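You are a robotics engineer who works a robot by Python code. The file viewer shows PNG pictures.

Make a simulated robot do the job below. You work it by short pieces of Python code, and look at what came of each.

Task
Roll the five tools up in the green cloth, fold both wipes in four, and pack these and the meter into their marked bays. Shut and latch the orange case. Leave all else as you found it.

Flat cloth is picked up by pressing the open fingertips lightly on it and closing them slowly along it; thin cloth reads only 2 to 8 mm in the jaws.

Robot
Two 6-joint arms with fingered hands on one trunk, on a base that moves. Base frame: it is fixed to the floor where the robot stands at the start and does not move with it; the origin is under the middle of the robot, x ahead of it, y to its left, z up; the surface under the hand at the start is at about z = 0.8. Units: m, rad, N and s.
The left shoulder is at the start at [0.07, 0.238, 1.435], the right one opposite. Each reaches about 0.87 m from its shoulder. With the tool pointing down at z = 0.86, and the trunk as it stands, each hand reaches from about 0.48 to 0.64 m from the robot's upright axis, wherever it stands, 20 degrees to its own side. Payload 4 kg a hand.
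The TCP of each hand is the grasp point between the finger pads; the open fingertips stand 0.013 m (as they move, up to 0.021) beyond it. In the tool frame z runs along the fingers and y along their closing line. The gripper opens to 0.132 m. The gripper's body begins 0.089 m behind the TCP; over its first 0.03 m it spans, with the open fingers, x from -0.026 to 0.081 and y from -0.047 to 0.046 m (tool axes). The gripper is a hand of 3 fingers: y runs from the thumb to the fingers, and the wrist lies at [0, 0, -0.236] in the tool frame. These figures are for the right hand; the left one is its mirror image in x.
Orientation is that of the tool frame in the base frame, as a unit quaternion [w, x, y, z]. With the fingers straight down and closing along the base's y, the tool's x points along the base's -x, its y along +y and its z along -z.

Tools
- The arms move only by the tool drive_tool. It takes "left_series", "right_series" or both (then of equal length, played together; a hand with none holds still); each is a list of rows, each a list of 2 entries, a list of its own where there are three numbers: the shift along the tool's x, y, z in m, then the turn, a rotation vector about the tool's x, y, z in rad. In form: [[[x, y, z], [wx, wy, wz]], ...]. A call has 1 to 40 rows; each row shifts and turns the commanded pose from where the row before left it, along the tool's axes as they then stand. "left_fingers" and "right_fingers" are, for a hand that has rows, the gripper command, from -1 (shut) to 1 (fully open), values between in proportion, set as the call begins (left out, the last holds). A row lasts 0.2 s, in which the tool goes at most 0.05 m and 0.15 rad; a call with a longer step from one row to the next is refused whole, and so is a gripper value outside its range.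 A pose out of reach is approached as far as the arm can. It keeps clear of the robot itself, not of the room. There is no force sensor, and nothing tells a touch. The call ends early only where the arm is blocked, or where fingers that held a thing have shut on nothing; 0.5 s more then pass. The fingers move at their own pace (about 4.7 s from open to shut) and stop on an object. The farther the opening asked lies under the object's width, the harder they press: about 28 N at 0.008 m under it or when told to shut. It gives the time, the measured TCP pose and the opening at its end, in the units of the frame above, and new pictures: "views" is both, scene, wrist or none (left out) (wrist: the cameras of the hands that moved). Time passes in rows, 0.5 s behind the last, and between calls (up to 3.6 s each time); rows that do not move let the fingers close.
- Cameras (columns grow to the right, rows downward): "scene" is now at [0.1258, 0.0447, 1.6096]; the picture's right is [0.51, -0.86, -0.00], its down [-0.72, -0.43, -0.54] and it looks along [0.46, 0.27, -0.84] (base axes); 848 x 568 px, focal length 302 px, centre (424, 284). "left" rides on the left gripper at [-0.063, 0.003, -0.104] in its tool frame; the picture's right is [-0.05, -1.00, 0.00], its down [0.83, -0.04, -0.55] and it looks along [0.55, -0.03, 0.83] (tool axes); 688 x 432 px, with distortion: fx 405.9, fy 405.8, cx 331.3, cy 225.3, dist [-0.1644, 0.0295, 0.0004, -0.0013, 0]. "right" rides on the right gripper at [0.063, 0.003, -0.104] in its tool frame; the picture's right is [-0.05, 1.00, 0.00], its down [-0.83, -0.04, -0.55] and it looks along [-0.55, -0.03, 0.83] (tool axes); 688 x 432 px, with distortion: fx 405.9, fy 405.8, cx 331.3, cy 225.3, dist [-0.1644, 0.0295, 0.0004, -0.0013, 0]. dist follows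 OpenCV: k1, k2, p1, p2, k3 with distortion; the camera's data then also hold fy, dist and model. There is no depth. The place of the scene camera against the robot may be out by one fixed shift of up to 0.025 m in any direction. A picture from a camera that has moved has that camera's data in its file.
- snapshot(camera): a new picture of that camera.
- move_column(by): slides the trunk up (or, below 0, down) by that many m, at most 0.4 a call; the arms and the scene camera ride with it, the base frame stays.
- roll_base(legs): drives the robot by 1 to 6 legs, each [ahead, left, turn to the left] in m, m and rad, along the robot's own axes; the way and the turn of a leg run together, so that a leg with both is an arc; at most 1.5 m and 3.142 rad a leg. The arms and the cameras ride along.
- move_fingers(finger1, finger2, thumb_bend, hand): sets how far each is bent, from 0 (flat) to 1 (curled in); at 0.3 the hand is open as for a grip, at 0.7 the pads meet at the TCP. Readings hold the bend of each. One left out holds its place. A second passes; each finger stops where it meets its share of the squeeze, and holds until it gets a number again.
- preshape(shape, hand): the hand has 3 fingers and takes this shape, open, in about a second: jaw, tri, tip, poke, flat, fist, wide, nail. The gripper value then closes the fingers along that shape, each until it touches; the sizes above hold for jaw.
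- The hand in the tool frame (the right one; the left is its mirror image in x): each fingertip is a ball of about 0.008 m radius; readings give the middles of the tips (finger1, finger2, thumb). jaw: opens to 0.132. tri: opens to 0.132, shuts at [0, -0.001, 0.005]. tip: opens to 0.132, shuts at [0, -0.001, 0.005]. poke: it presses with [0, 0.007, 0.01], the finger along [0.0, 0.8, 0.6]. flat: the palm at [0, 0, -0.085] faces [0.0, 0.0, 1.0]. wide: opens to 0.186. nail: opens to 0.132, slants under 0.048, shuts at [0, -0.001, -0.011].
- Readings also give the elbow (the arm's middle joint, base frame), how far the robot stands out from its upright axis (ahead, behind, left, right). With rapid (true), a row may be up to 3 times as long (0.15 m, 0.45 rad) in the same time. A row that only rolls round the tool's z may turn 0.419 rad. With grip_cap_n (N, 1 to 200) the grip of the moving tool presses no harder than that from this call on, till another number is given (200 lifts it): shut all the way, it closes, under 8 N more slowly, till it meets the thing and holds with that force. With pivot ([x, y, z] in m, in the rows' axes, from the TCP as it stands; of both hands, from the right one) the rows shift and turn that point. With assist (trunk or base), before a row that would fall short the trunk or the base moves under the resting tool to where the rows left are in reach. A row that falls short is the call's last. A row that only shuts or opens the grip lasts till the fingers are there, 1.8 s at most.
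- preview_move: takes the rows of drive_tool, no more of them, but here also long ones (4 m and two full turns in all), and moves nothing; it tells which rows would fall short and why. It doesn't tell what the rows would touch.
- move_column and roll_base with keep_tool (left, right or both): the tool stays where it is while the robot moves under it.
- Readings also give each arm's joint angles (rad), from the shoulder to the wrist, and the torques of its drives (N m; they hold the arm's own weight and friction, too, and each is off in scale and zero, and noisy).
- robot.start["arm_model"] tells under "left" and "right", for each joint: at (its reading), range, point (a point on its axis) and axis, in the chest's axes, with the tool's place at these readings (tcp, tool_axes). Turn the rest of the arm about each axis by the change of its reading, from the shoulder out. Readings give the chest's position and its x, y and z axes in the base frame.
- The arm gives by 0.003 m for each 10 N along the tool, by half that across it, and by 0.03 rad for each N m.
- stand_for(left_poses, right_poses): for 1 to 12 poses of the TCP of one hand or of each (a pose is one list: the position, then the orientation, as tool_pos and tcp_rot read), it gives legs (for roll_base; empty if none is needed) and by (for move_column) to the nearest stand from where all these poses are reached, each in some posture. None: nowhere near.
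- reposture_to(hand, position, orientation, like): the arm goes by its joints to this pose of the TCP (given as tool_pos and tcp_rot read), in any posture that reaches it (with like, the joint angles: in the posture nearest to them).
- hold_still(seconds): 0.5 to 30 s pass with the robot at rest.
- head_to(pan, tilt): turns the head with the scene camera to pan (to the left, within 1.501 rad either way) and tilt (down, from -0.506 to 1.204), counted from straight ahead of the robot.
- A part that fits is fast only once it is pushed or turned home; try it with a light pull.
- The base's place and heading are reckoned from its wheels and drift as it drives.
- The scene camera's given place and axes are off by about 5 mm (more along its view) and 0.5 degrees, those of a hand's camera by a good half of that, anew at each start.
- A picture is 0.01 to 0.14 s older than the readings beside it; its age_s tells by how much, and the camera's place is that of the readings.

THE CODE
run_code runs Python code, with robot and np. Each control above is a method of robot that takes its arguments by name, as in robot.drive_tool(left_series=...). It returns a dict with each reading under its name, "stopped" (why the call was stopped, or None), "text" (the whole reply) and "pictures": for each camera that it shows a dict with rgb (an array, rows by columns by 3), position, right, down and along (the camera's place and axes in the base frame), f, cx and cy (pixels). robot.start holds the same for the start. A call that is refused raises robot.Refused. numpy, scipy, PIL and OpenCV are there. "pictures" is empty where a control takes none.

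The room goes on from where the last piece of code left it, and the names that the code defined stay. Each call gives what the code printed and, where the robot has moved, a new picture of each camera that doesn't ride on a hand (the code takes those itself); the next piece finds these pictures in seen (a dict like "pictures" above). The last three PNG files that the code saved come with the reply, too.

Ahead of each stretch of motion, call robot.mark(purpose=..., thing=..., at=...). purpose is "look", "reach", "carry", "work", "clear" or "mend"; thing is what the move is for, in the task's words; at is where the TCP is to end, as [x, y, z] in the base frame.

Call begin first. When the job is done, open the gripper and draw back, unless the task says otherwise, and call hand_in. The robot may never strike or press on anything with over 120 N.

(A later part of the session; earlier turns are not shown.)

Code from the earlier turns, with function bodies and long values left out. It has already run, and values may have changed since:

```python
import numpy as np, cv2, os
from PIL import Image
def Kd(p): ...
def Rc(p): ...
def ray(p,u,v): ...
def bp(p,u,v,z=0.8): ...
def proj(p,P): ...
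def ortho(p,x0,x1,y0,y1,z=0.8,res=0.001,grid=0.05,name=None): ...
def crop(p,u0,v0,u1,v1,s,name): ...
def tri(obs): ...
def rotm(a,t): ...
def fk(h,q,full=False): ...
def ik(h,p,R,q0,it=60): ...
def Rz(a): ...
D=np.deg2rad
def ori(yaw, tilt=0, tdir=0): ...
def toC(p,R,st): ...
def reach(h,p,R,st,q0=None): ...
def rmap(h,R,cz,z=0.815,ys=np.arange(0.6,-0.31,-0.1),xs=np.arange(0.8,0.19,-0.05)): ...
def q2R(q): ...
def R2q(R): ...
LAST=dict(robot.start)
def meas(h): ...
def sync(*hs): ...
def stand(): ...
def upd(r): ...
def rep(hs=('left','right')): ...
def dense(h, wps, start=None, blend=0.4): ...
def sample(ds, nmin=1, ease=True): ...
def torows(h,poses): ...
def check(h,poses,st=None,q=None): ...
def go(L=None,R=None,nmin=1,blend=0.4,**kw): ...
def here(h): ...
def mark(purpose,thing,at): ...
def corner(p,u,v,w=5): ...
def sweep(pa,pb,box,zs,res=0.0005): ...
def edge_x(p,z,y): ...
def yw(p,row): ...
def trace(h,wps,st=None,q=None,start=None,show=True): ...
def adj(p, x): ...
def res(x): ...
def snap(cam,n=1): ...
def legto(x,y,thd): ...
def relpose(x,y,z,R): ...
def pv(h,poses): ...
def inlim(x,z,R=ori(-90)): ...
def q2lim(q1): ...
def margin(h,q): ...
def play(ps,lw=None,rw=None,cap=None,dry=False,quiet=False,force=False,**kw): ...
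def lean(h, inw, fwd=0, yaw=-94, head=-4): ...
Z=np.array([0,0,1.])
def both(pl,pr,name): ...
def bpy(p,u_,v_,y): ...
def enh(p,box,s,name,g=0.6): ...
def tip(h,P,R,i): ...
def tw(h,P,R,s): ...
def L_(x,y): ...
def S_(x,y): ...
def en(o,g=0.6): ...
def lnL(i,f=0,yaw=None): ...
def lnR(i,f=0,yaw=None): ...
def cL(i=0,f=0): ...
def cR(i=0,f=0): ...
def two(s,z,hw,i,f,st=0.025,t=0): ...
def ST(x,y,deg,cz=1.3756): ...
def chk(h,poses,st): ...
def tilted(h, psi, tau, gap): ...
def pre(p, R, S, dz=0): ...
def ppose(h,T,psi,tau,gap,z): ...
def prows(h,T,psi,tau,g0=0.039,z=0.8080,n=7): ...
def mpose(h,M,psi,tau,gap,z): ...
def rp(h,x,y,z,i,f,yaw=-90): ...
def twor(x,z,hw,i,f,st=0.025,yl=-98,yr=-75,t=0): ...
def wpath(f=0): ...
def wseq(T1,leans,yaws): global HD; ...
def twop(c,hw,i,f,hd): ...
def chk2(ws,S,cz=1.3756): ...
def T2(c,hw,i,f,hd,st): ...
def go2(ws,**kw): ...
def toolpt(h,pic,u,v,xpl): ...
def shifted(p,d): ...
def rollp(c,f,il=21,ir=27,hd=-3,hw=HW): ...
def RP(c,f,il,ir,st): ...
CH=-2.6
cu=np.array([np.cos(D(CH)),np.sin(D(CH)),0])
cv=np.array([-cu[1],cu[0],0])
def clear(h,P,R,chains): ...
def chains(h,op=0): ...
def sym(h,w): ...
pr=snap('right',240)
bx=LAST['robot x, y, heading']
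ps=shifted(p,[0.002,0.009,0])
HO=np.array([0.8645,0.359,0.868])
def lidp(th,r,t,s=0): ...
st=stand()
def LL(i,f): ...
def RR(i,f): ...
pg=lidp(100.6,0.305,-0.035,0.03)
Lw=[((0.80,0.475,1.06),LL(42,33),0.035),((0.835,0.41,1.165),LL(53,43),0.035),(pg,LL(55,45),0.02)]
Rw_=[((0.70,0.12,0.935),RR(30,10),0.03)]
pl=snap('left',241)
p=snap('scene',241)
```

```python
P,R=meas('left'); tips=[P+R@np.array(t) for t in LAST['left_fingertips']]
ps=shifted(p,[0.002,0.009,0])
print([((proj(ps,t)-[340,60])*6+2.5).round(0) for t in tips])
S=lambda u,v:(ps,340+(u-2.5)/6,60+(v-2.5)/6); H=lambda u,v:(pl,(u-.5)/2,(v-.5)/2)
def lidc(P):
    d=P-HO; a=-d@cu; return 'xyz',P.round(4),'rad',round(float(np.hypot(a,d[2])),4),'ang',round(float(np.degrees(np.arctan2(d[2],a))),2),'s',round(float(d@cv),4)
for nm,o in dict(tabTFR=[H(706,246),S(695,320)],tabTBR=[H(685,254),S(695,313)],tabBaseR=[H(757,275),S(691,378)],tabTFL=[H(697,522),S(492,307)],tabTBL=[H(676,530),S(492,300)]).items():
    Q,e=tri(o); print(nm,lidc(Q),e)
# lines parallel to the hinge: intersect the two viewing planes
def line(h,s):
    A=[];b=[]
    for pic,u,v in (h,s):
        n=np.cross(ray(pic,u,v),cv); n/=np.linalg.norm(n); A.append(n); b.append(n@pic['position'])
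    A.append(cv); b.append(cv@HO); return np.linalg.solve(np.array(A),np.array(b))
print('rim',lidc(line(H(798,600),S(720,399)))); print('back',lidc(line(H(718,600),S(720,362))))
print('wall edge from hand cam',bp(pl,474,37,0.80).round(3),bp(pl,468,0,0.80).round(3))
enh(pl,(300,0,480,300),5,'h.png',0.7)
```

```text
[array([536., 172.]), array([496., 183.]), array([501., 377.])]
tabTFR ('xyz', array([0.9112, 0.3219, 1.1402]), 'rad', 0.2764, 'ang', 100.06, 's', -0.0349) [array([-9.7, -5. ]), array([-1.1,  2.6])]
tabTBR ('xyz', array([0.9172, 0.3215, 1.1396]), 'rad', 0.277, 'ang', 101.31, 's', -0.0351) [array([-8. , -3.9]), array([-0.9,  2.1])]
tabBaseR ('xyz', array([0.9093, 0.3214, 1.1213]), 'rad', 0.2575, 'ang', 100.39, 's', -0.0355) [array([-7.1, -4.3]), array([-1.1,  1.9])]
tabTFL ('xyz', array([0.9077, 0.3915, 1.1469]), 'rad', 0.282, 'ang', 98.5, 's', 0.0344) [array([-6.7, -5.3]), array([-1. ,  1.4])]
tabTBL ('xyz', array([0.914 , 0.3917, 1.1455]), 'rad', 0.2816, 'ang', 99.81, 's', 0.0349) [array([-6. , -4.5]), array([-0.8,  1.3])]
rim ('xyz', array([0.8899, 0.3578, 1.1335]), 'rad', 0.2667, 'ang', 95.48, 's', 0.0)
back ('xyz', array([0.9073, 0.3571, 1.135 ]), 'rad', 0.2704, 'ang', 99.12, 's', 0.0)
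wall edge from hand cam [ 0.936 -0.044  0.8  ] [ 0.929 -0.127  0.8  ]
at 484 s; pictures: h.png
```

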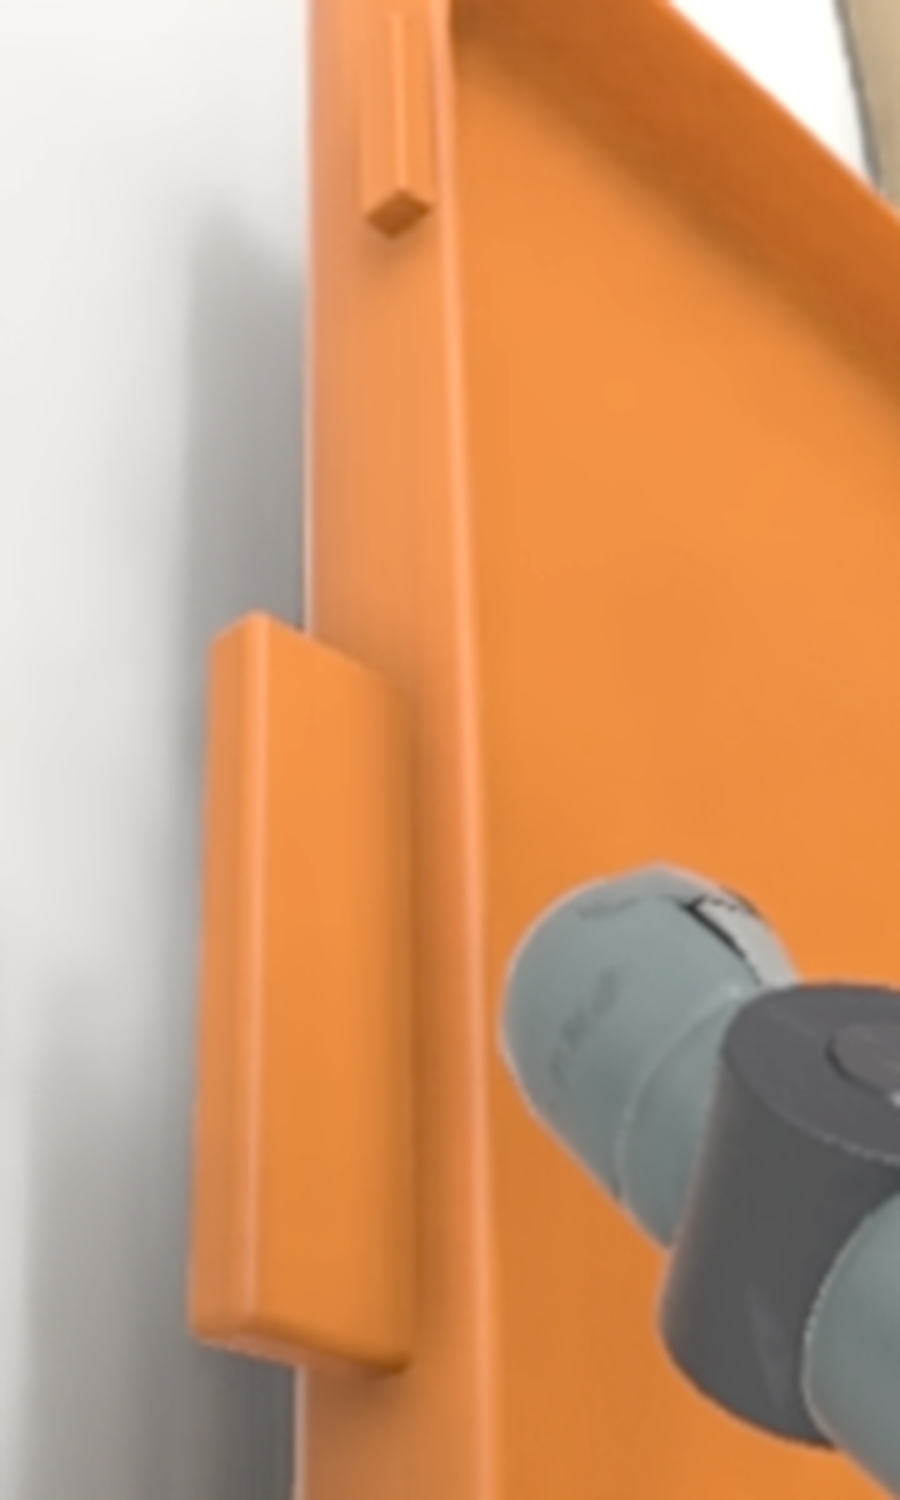

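```python
enh(p,(400,65,470,130),18,'e.png',0.8)
for k in (0.008,0.0105):
    ps=shifted(p,np.array([0.002,0.009,0])+np.array(p['down'])*k)
    print(k,[((proj(ps,t)-[400,65])*18+8.5).round(0) for t in tips])
    for nm,o in dict(tabTFR=[H(706,246),S(695,320)],tabTBR=[H(685,254),S(695,313)],tabBaseR=[H(757,275),S(691,378)],tabTFL=[H(697,522),S(492,307)],tabTBL=[H(676,530),S(492,300)]).items():
        Q,e=tri(o); print(nm,lidc(Q),e)
    print('rim',lidc(line(H(798,600),S(720,399)))); print('back',lidc(line(H(718,600),S(720,362))))
# hand camera alone: rim at radius 0.252
def onrad(h,rad):
    pic,u_,v_=h; o=pic['position']; d=ray(pic,u_,v_); ts=np.linspace(0.05,0.5,4000); Q=o+ts[:,None]*d; dd=Q-HO; rr=np.hypot(dd@cu,dd[:,2]); return Q[np.argmax(rr<rad)]
for nm,h in dict(rim=H(796,600),rim2=H(783,100),back=H(718,600),tabbase=H(762,546),tabbase2=H(757,275),catch=H(772,82)).items(): print(nm,lidc(onrad(h,0.253)))
```

```text
0.008 [array([529., 349.]), array([410., 385.]), array([424., 968.])]
tabTFR ('xyz', array([0.9122, 0.32  , 1.1345]), 'rad', 0.2711, 'ang', 100.51, 's', -0.0368) [array([-3.7, -1.9]), array([-0.4,  1. ])]
tabTBR ('xyz', array([0.9183, 0.3196, 1.1341]), 'rad', 0.2718, 'ang', 101.78, 's', -0.0369) [array([-2., -1.]), array([-0.2,  0.6])]
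tabBaseR ('xyz', array([0.9107, 0.3193, 1.1149]), 'rad', 0.2515, 'ang', 100.99, 's', -0.0376) [array([-1.9, -1.2]), array([-0.3,  0.5])]
tabTFL ('xyz', array([0.9123, 0.3902, 1.1381]), 'rad', 0.2741, 'ang', 99.74, 's', 0.0333) [array([-1. , -0.8]), array([-0.2,  0.2])]
tabTBL ('xyz', array([0.9188, 0.3904, 1.1367]), 'rad', 0.2739, 'ang', 101.12, 's', 0.0338) [array([-0.3, -0.2]), array([-0. ,  0.1])]
rim ('xyz', array([0.9006, 0.3574, 1.1172]), 'rad', 0.2518, 'ang', 98.26, 's', 0.0)
back ('xyz', array([0.9228, 0.3564, 1.1158]), 'rad', 0.2546, 'ang', 103.26, 's', 0.0)
0.0105 [array([529., 325.]), array([410., 362.]), array([424., 945.])]
tabTFR ('xyz', array([0.9126, 0.3194, 1.1328]), 'rad', 0.2694, 'ang', 100.65, 's', -0.0374) [array([-1.9, -1. ]), array([-0.2,  0.5])]
tabTBR ('xyz', array([0.9186, 0.319 , 1.1323]), 'rad', 0.2702, 'ang', 101.93, 's', -0.0375) [array([-0.2, -0.1]), array([-0. ,  0.1])]
tabBaseR ('xyz', array([0.9112, 0.3186, 1.1129]), 'rad', 0.2496, 'ang', 101.19, 's', -0.0382) [array([-0.3, -0.2]), array([-0.1,  0.1])]
tabTFL ('xyz', array([0.9138, 0.3898, 1.1354]), 'rad', 0.2716, 'ang', 100.14, 's', 0.033) [array([0.7, 0.5]), array([ 0.1, -0.1])]
tabTBL ('xyz', array([0.9203, 0.39  , 1.134 ]), 'rad', 0.2715, 'ang', 101.55, 's', 0.0335) [array([1.4, 1. ]), array([ 0.2, -0.3])]
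rim ('xyz', array([0.904 , 0.3572, 1.1121]), 'rad', 0.2473, 'ang', 99.19, 's', 0.0)
back ('xyz', array([0.9277, 0.3561, 1.1098]), 'rad', 0.2499, 'ang', 104.65, 's', 0.0)
rim ('xyz', array([0.9025, 0.4048, 1.1184]), 'rad', 0.253, 'ang', 98.15, 's', 0.0475)
rim2 ('xyz', array([0.8942, 0.2724, 1.1187]), 'rad', 0.253, 'ang', 97.64, 's', -0.0852)
back ('xyz', array([0.9265, 0.4003, 1.1137]), 'rad', 0.2529, 'ang', 103.74, 's', 0.044)
tabbase ('xyz', array([0.9114, 0.3912, 1.1168]), 'rad', 0.2529, 'ang', 100.34, 's', 0.0343)
tabbase2 ('xyz', array([0.9082, 0.3222, 1.1169]), 'rad', 0.253, 'ang', 100.32, 's', -0.0348)
catch ('xyz', array([0.8974, 0.2626, 1.1182]), 'rad', 0.253, 'ang', 98.46, 's', -0.0948)
at 484 s; pictures: e.png
```

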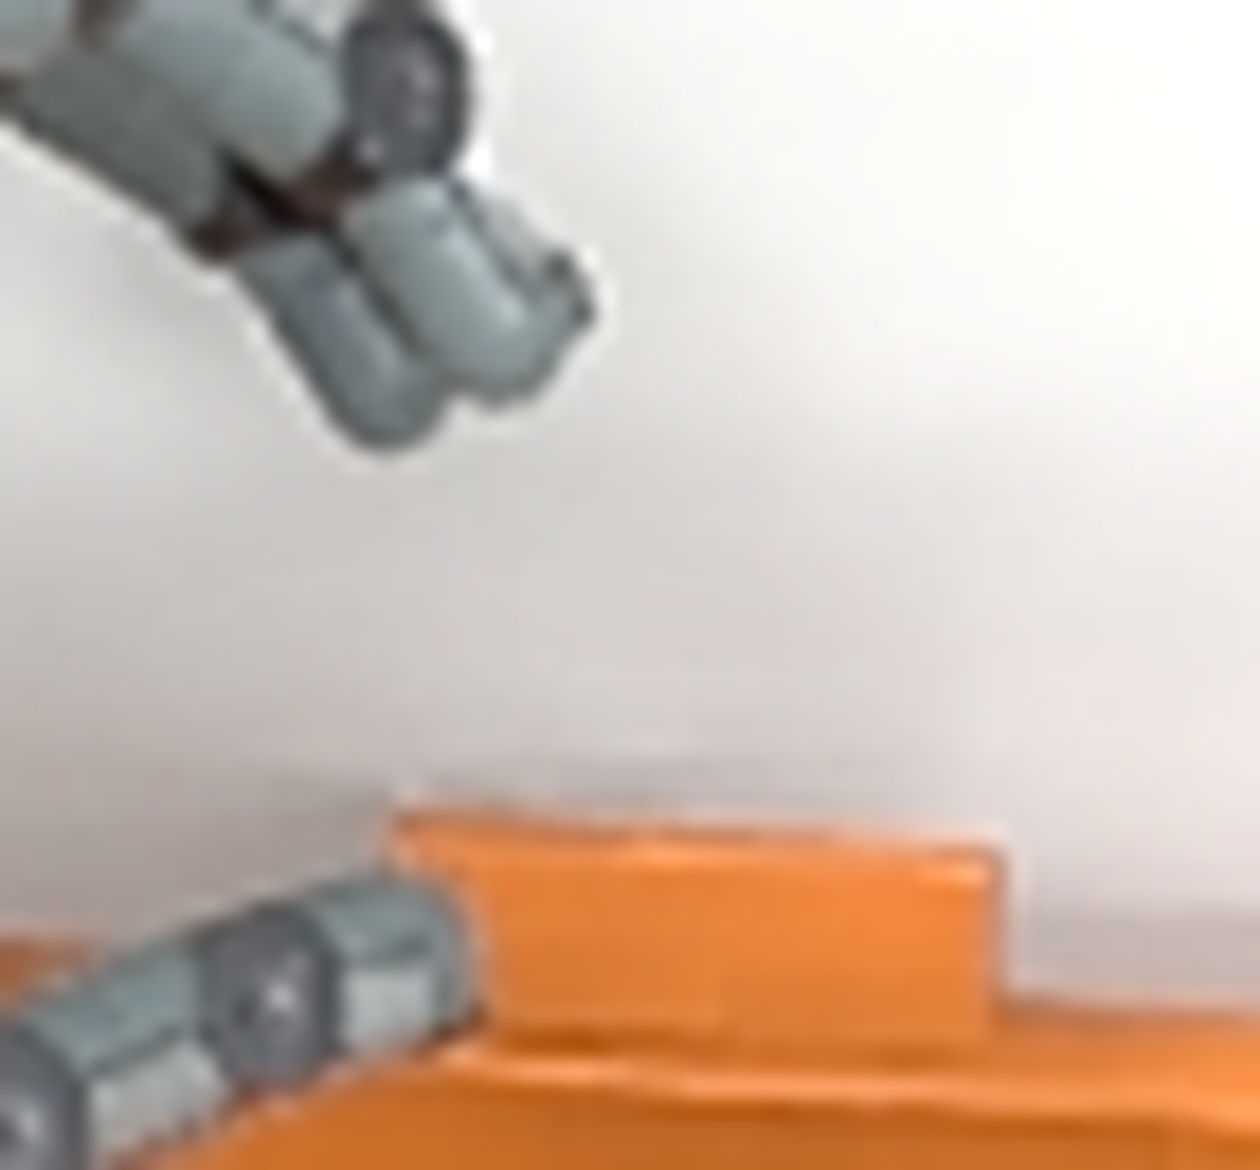

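```python
pr=snap('right',242)
ps=shifted(p,np.array([0.002,0.009,0])+np.array(p['down'])*0.0)
for uv in [(520,216),(600,222),(347,201)]: 
    q=bp(ps,*uv,0.80); print('edge',q.round(3),'behind hinge',round(float((q-HO)@cu),3))
o=ps['position']; 
for uv in [(233,36),(291,83)]:
    d=ray(ps,*uv); print('switch',(o+d*(0.97-o[0])/d[0]).round(3))
Image.fromarray(pr['rgb']).resize((1376,864),Image.LANCZOS).save('h.png')
W=0.026; F2=np.array([0.012,W/2+0.008,0.005]); TH=np.array([0,-W/2-0.009,0.004])
def lidpose(th,f,i=55,s=0.0,tf=0.0245,rf=0.2675):
    R=LL(i,f); a=lidp(th,rf,tf,s+0.007)-R@F2; b=lidp(th,0.2645,0.0015,s)-R@TH
    k=np.clip((86-th)/14,0,1); k=k*k*(3-2*k); return a*(1-k)+b*k,R
def inlid(Q,th):
    d=Q-HO; a=-d@cu; th=D(th); return np.stack([a*np.cos(th)+d[...,2]*np.sin(th),-a*np.sin(th)+d[...,2]*np.cos(th),d@cv],-1)
def bdist(q,lo,hi): return np.linalg.norm(np.maximum(0,np.maximum(np.array(lo)-q,q-np.array(hi))),axis=-1)
def lidclear(P,R,th):
    out=[]
    for ch in sym('left',W):
        ch=np.vstack([ch,[ch[0,0],np.sign(ch[2,1])*0.035,-0.09,0.013]])
        pts=np.concatenate([np.linspace(ch[k],ch[k+1],12) for k in range(3)]); Q=P+pts[:,:3]@R.T; q=inlid(Q,th)
        out.append([round(1e3*(bdist(q,(0,0,-.175),(.252,.025,.175))-pts[:,3]).min()),round(1e3*(bdist(q,(.25,.0095,-.035),(.2735,.016,.035))-pts[:,3]).min()),round(1e3*((Q-HO)@cu+pts[:,3]).max()),round(1e3*(Q[:,2]-pts[:,3]).min())])
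    return out
arc=[(98,33),(92,30),(86,28),(79,28),(72,29),(60,34),(45,42),(30,50),(15,57),(0,62)]
for th,f in arc:
    P_,R_=lidpose(th,f); print(th,f,P_.round(3),'thumb/finger [lid,tab,behind hinge,zmin]',lidclear(P_,R_,th))
print(chk('left',[lidpose(*a) for a in arc],stand()))
```

```text
edge [0.942 0.089 0.8  ] behind hinge 0.09
edge [ 0.933 -0.154  0.8  ] behind hinge 0.092
edge [0.97  0.635 0.8  ] behind hinge 0.093
switch [0.97  0.751 1.242]
switch [0.97  0.673 1.159]
98 33 [0.902 0.362 1.129] thumb/finger [lid,tab,behind hinge,zmin] [[7, 17, 27, 1107], [8, 0, 77, 1121]]
92 30 [0.874 0.363 1.135] thumb/finger [lid,tab,behind hinge,zmin] [[10, 19, -1, 1114], [8, 0, 51, 1126]]
86 28 [0.846 0.364 1.138] thumb/finger [lid,tab,behind hinge,zmin] [[13, 21, -29, 1118], [7, 0, 24, 1129]]
79 28 [0.824 0.365 1.138] thumb/finger [lid,tab,behind hinge,zmin] [[8, 11, -52, 1119], [10, 11, 2, 1129]]
72 29 [0.803 0.365 1.133] thumb/finger [lid,tab,behind hinge,zmin] [[5, 0, -73, 1113], [15, 22, -20, 1124]]
60 34 [0.751 0.367 1.112] thumb/finger [lid,tab,behind hinge,zmin] [[5, 0, -123, 1090], [13, 21, -75, 1105]]
45 42 [0.694 0.37  1.073] thumb/finger [lid,tab,behind hinge,zmin] [[5, 0, -178, 1046], [11, 20, -135, 1069]]
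30 50 [0.649 0.372 1.02 ] thumb/finger [lid,tab,behind hinge,zmin] [[5, 0, -221, 986], [9, 18, -183, 1020]]
15 57 [0.62  0.373 0.958] thumb/finger [lid,tab,behind hinge,zmin] [[5, 0, -248, 917], [6, 17, -215, 960]]
0 62 [0.609 0.374 0.89 ] thumb/finger [lid,tab,behind hinge,zmin] [[5, 0, -257, 846], [2, 16, -227, 895]]
([(0.0, 0.23), (0.0, 0.21), (0.0, 0.2), (0.0, 0.18), (0.0, 0.16), (0.0, 0.08), (0.0, 0.07), (0.0, 0.09), (0.0, 0.11), (0.0, 0.13)], array([-0.23, -0.04,  0.  ,  1.56,  1.34, -1.08, -1.29]))
at 484 s; pictures: h.png
```

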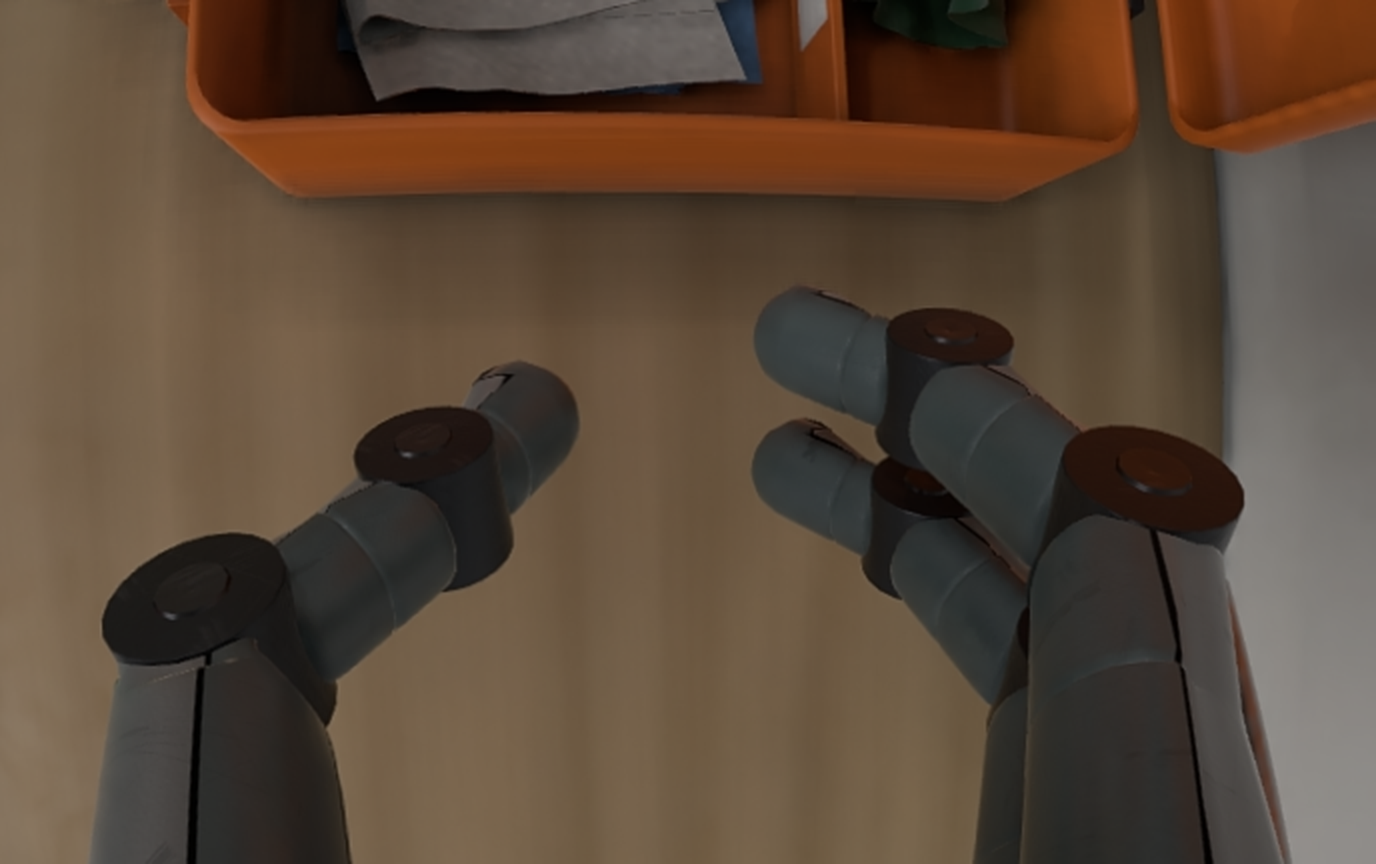

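```python
a1_=lidpose(98,35,tf=0.027,rf=0.292); a2_=lidpose(98,33,tf=0.0275,rf=0.2665)
print(lidclear(*a1_,98),lidclear(*a2_,98))
go(L=[(a1_[0],a1_[1],0.015),(a2_[0],a2_[1],0.01)],lw=0.026,blend=0.3)
pl=snap('left',243)
Image.fromarray(pl['rgb']).resize((1376,864),Image.LANCZOS).save('h.png')
P,R=meas('left'); print([inlid(P+R@np.array(t),98).round(4) for t in LAST['left_fingertips']])
```

```text
[[14, 13, 34, 1130], [32, 14, 82, 1145]] [[4, 14, 30, 1106], [7, 4, 80, 1120]]
t 486.6 stopped None base [0.1848, 0.3322, 0.059] cz 1.3754
left [0.9042 0.3606 1.1286] err mm [-0.2 -0.8  1.3] rot [ 0.1 -0.3 -0.1] w 0.0253 bend [0.62, 0.62, 0.62] 
   tips [[-0.0119, 0.0205, 0.0061], [0.0117, 0.0212, 0.0056], [-0.0005, -0.0215, 0.0041]] 
   q [0.962, -0.093, 0.0, 0.787, 0.956, -1.375, -0.36] tq [13.15, -1.37, -0.74, 6.8, 0.65, 0.26, 0.03]
[array([ 0.2818,  0.0142, -0.0085]), array([0.268 , 0.0273, 0.0055]), array([ 2.479e-01, -1.190e-02, -2.000e-04])]
at 487 s; pictures: scene, h.png
```

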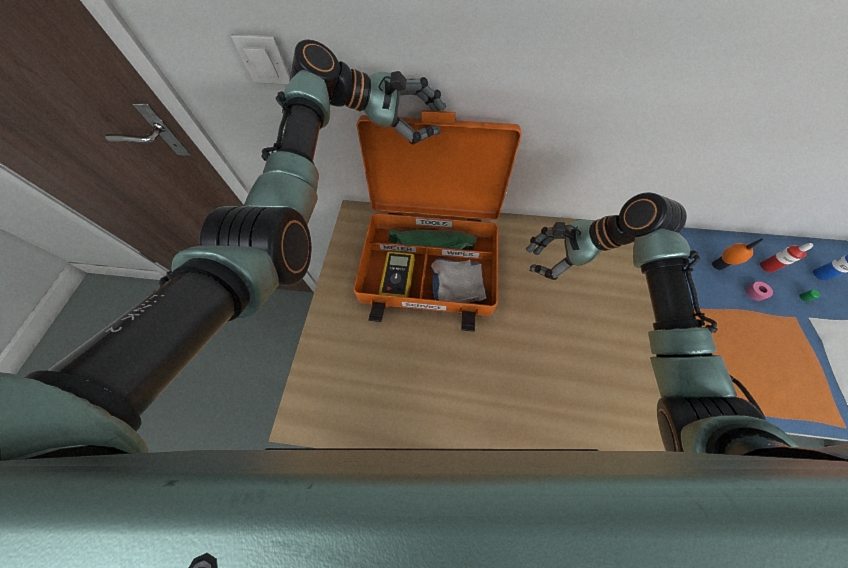

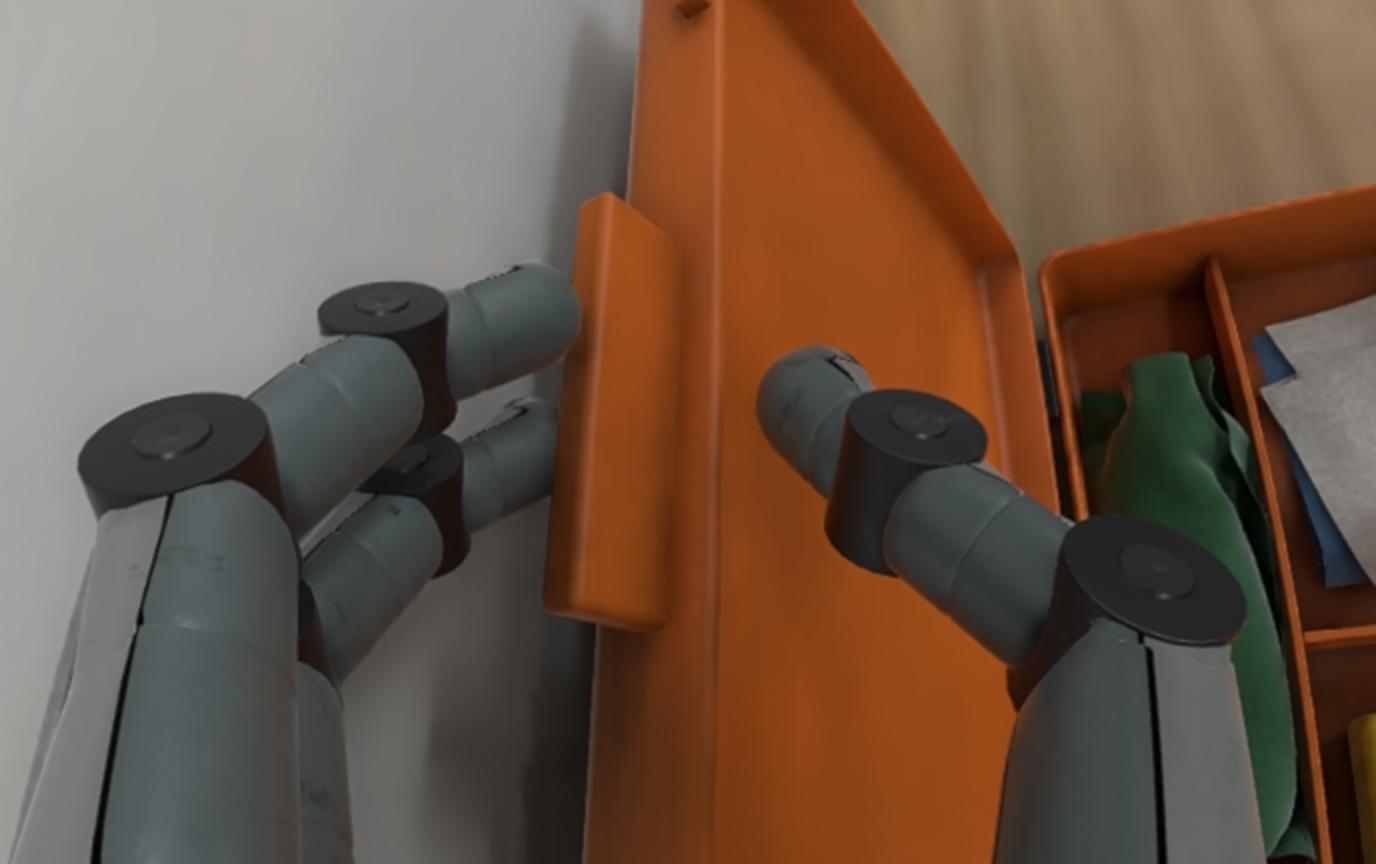

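```python
fa=lambda th: float(np.interp(th,[a[0] for a in arc][::-1],[a[1] for a in arc][::-1]))
mark('work','case lid',lidpose(0,62)[0])
ths=[97,95,92.5,89.5,86.5,83.5,80.5,77.5,74.5,71.5,69,68]
play({'left':[lidpose(t,fa(t)) for t in ths]})
pl=snap('left',244); p=snap('scene',244)
Image.fromarray(pl['rgb']).resize((1376,864),Image.LANCZOS).save('h.png')
```

```text
t 489.3 stopped None base [0.1848, 0.3322, 0.059] cz 1.3754
left [0.7835 0.3656 1.1286] err mm [-1.3 -0.3  1.6] rot [-0.1 -0.   0.3] w 0.0259 bend [0.62, 0.62, 0.62] 
   tips [[-0.0119, 0.0205, 0.0061], [0.0119, 0.021, 0.0051], [-0.0005, -0.0215, 0.0041]] 
   q [0.539, -0.112, 0.0, 1.545, 0.897, -1.627, -0.066] tq [10.18, -2.85, -0.85, 5.86, 0.76, 0.46, 0.03]
at 489 s; pictures: scene, h.png
```

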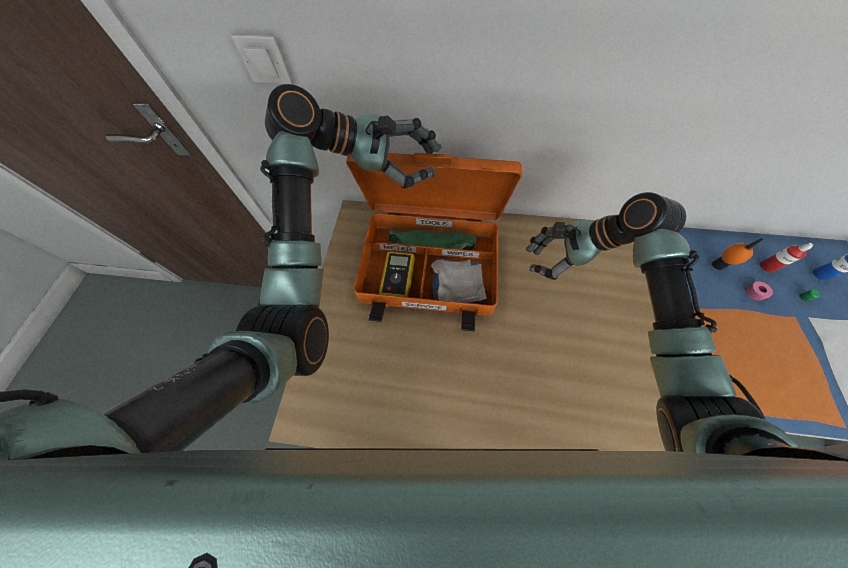

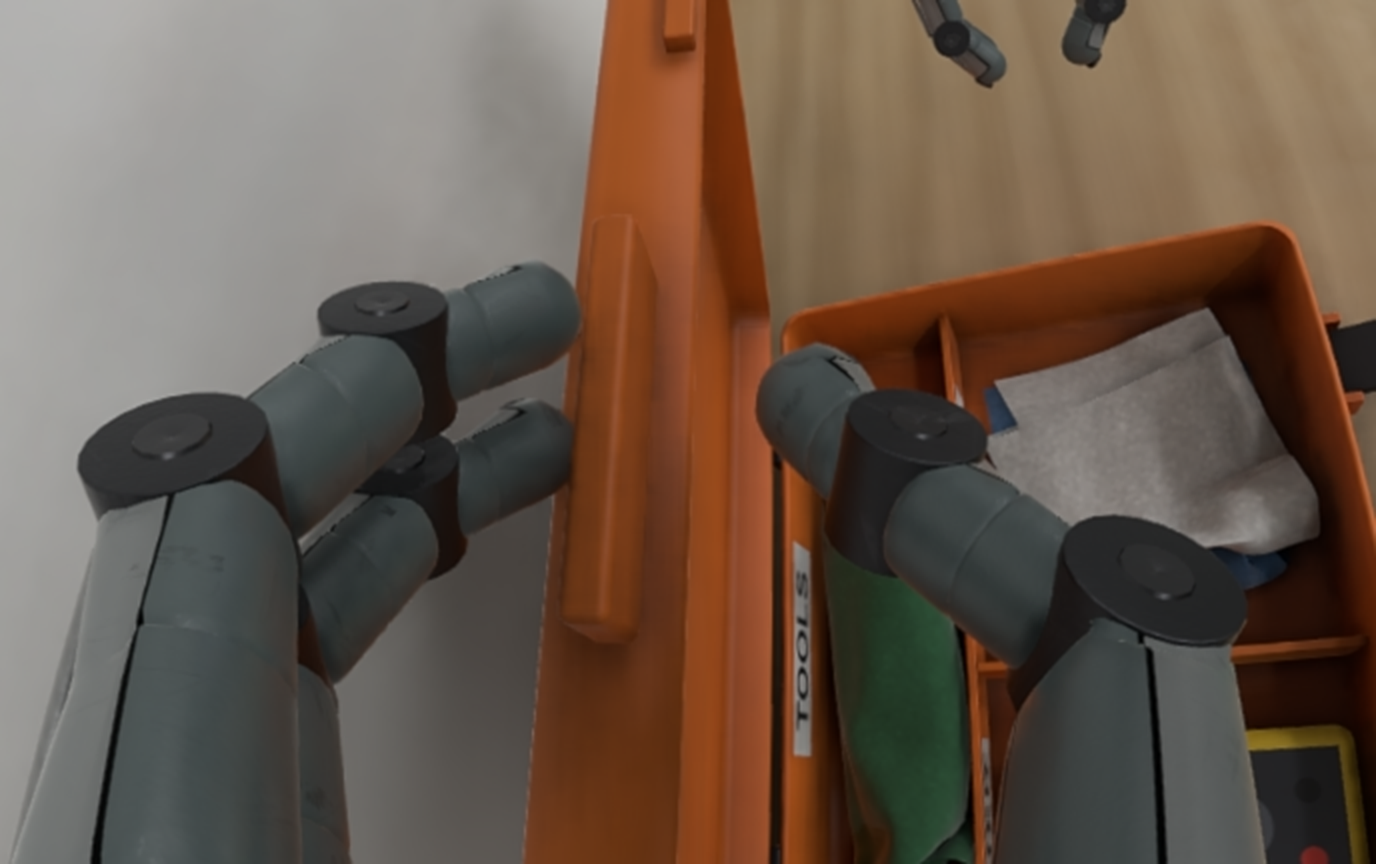

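```python
def cage(th,gam,w,i=55,s=0.0,rf=0.2625):
    R=LL(i,90-th+gam); f2=np.array([0.012,w/2+0.008,0.005]); return lidp(th,rf,0.0245,s+0.007)-R@f2,R
def handpts(P,R,w,h='left'):
    out=[]
    for ch in sym(h,w):
        ch=np.vstack([ch,[ch[0,0],np.sign(ch[2,1])*0.035,-0.09,0.013]])
        out.append(np.concatenate([np.linspace(ch[k],ch[k+1],12) for k in range(3)]))
    out.append(np.array([[x,y,z,0.028] for x in (0,) for y in (-0.02,0,0.02) for z in (-0.11,-0.13,-0.15)]+[[0,0,z,0.045] for z in (-0.19,-0.236)]))
    pts=np.concatenate(out); return P+pts[:,:3]@R.T,pts[:,3]
def casec(Q):
    d=Q-HO; return np.stack([-d@cu,d@cv,Q[...,2]],-1)
for i in (50,55,62):
  ws=[cage(th,g,0.012,i) for th,g in [(72,14),(60,14),(45,14),(30,13),(15,12),(5,10),(0,10)]]
  print(i,chk('left',ws,stand()))
  Q,rr=handpts(*ws[-1],0.012); q=casec(Q)
  print('   flap',round(1e3*(bdist(q,(.25,.088,.815),(.305,.132,.85))-rr).min()),'table',round(1e3*(Q[:,2]-rr-0.8).min()),'case',round(1e3*(bdist(q,(0,-.175,.8),(.252,.175,.868))-rr).min()), 'thumb',inlid(ws[-1][0]+ws[-1][1]@np.array([0,-0.015,0.004]),0).round(4))
for nm,uv in dict(Ltip1=(369.5,319.5),Ltip2=(381.5,320.5),Rtip1=(462,329.5),Rtip2=(475,330.5),Lbase=(379,303),Rbase=(469,312)).items(): print(nm,casec(bp(ps,*uv,0.83)).round(3))
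```

```text
50 ([(0.0, 0.1), (0.0, 0.01), (0.0, 0.02), (0.0, 0.06), (0.0, 0.1), (0.0, 0.12), (0.0, 0.13)], array([-0.19, -0.05,  0.  ,  1.15,  1.99, -1.16, -2.45]))
   flap 5 table 5 case 8 thumb [ 2.672e-01 -5.800e-03  1.000e-04]
55 ([(0.0, 0.14), (0.0, 0.07), (0.0, 0.08), (0.0, 0.11), (0.0, 0.14), (0.0, 0.15), (0.0, 0.15)], array([-0.15, -0.02,  0.  ,  1.12,  1.93, -1.22, -2.41]))
   flap -2 table 8 case 8 thumb [ 0.2677 -0.0059  0.0009]
62 ([(0.0, 0.2), (0.0, 0.13), (0.0, 0.15), (0.0, 0.17), (0.0, 0.18), (0.0, 0.18), (0.0, 0.18)], array([-0.08,  0.01,  0.  ,  1.07,  1.86, -1.31, -2.35]))
   flap -13 table 12 case 9 thumb [ 0.2684 -0.006   0.0022]
Ltip1 [0.304 0.127 0.83 ]
Ltip2 [0.304 0.097 0.83 ]
Rtip1 [ 0.306 -0.103  0.83 ]
Rtip2 [ 0.305 -0.135  0.83 ]
Lbase [0.258 0.112 0.83 ]
Rbase [ 0.258 -0.118  0.83 ]
at 489 s; pictures: none, as the robot has not moved
```

```python
ths=[71,68.5,65,60.5,55.5,50.5,45.5,40.5,35.5,30.5,26,23,22]
wsq=[0.021,0.016]+[0.013]*11
play({'left':[cage(t,np.interp(t,[22,72],[11,13]),w_,np.interp(t,[22,45,72],[52,55,55])) for t,w_ in zip(ths,wsq)]},lw=0.013)
pl=snap('left',245); p=snap('scene',245)
Image.fromarray(pl['rgb']).resize((1376,864),Image.LANCZOS).save('h.png')
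P,R=meas('left'); print([inlid(P+R@np.array(t),22).round(4) for t in LAST['left_fingertips']])
```

```text
t 493.0 stopped None base [0.1848, 0.3322, 0.059] cz 1.3754
left [0.6153 0.374  0.978 ] err mm [-0.3  0.1  0.8] rot [ 0.3 -0.1 -0.3] w 0.0122 bend [0.66, 0.66, 0.66] 
   tips [[-0.0124, 0.0139, 0.0051], [0.0127, 0.0148, 0.0044], [-0.0006, -0.0162, 0.0037]] 
   q [-0.318, -0.077, 0.0, 1.806, 1.408, -1.038, -1.449] tq [3.2, -3.84, -0.82, 7.11, 0.95, 0.32, 0.03]
[array([ 0.2819,  0.0208, -0.008 ]), array([0.263 , 0.0255, 0.0079]), array([ 0.2678, -0.0071,  0.0005])]
at 493 s; pictures: scene, h.png
```

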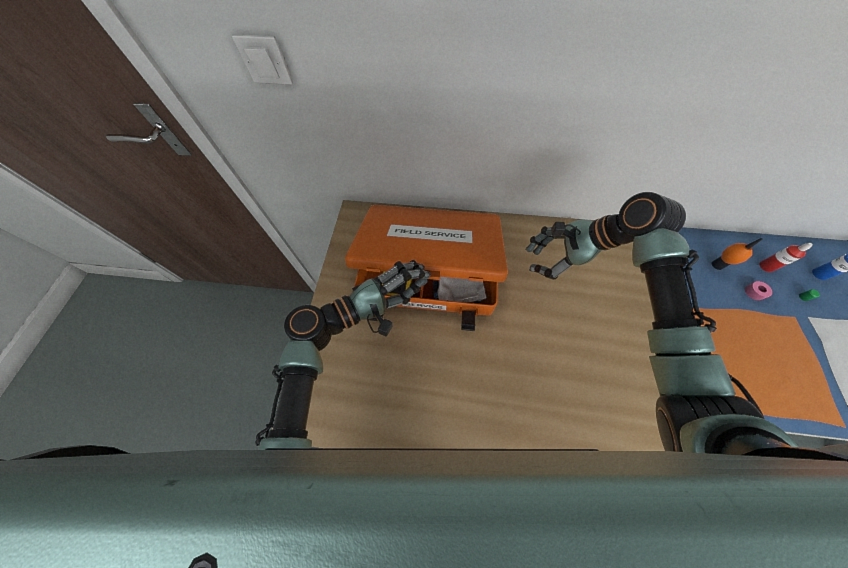

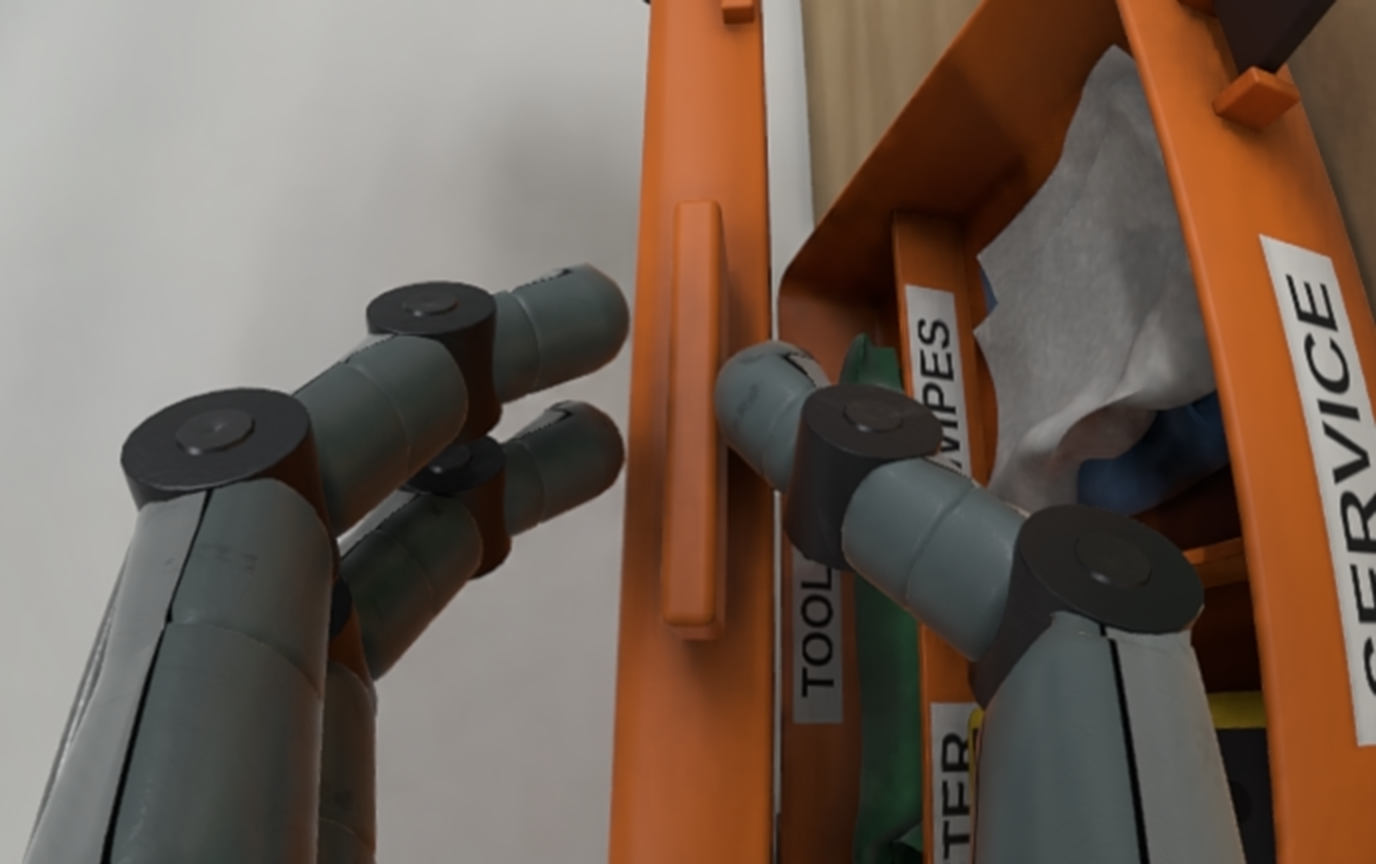

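```python
def thumbp(th,f,w,i=52,s=0.0):
    R=LL(i,f); return lidp(th,0.2655,0.0015,s)-R@np.array([0,-w/2-0.009,0.004]),R
seq=[thumbp(19,79,0.018),thumbp(16,78,0.024),thumbp(12.5,76,0.03),thumbp(9,73,0.031),thumbp(6,71,0.031),thumbp(3.5,69,0.031),thumbp(1.5,68,0.031),thumbp(0,67,0.031),thumbp(-1,67,0.031)]
Q,rr=handpts(*seq[-1],0.031); q=casec(Q)
print('flap',round(1e3*(bdist(q,(.25,.088,.815),(.308,.132,.85))-rr).min()),'table',round(1e3*(Q[:,2]-rr-0.8).min()),'case+lid',round(1e3*(bdist(q,(0,-.175,.8),(.252,.175,.893))-rr).min()))
play({'left':seq},lw=0.031)
pl=snap('left',246); p=snap('scene',246); pr=snap('right',246)
both(pl,pr,'h.png'); enh(p,(320,190,540,350),6,'e.png',0.7)
```

```text
flap 20 table 40 case+lid 4
t 495.2 stopped None base [0.1848, 0.3322, 0.059] cz 1.3754
left [0.6068 0.374  0.8888] err mm [0.1 0.1 0.4] rot [ 0.4 -0.1 -0.2] w 0.0298 bend [0.61, 0.61, 0.61] 
   tips [[-0.012, 0.0236, 0.0053], [0.012, 0.0237, 0.0045], [-0.0003, -0.0236, 0.0037]] 
   q [-0.267, -0.063, 0.0, 1.571, 1.382, -1.018, -1.419] tq [2.88, -2.85, -0.89, 6.82, 0.86, 0.0, 0.04]
at 495 s; pictures: scene, h.png, e.png
```

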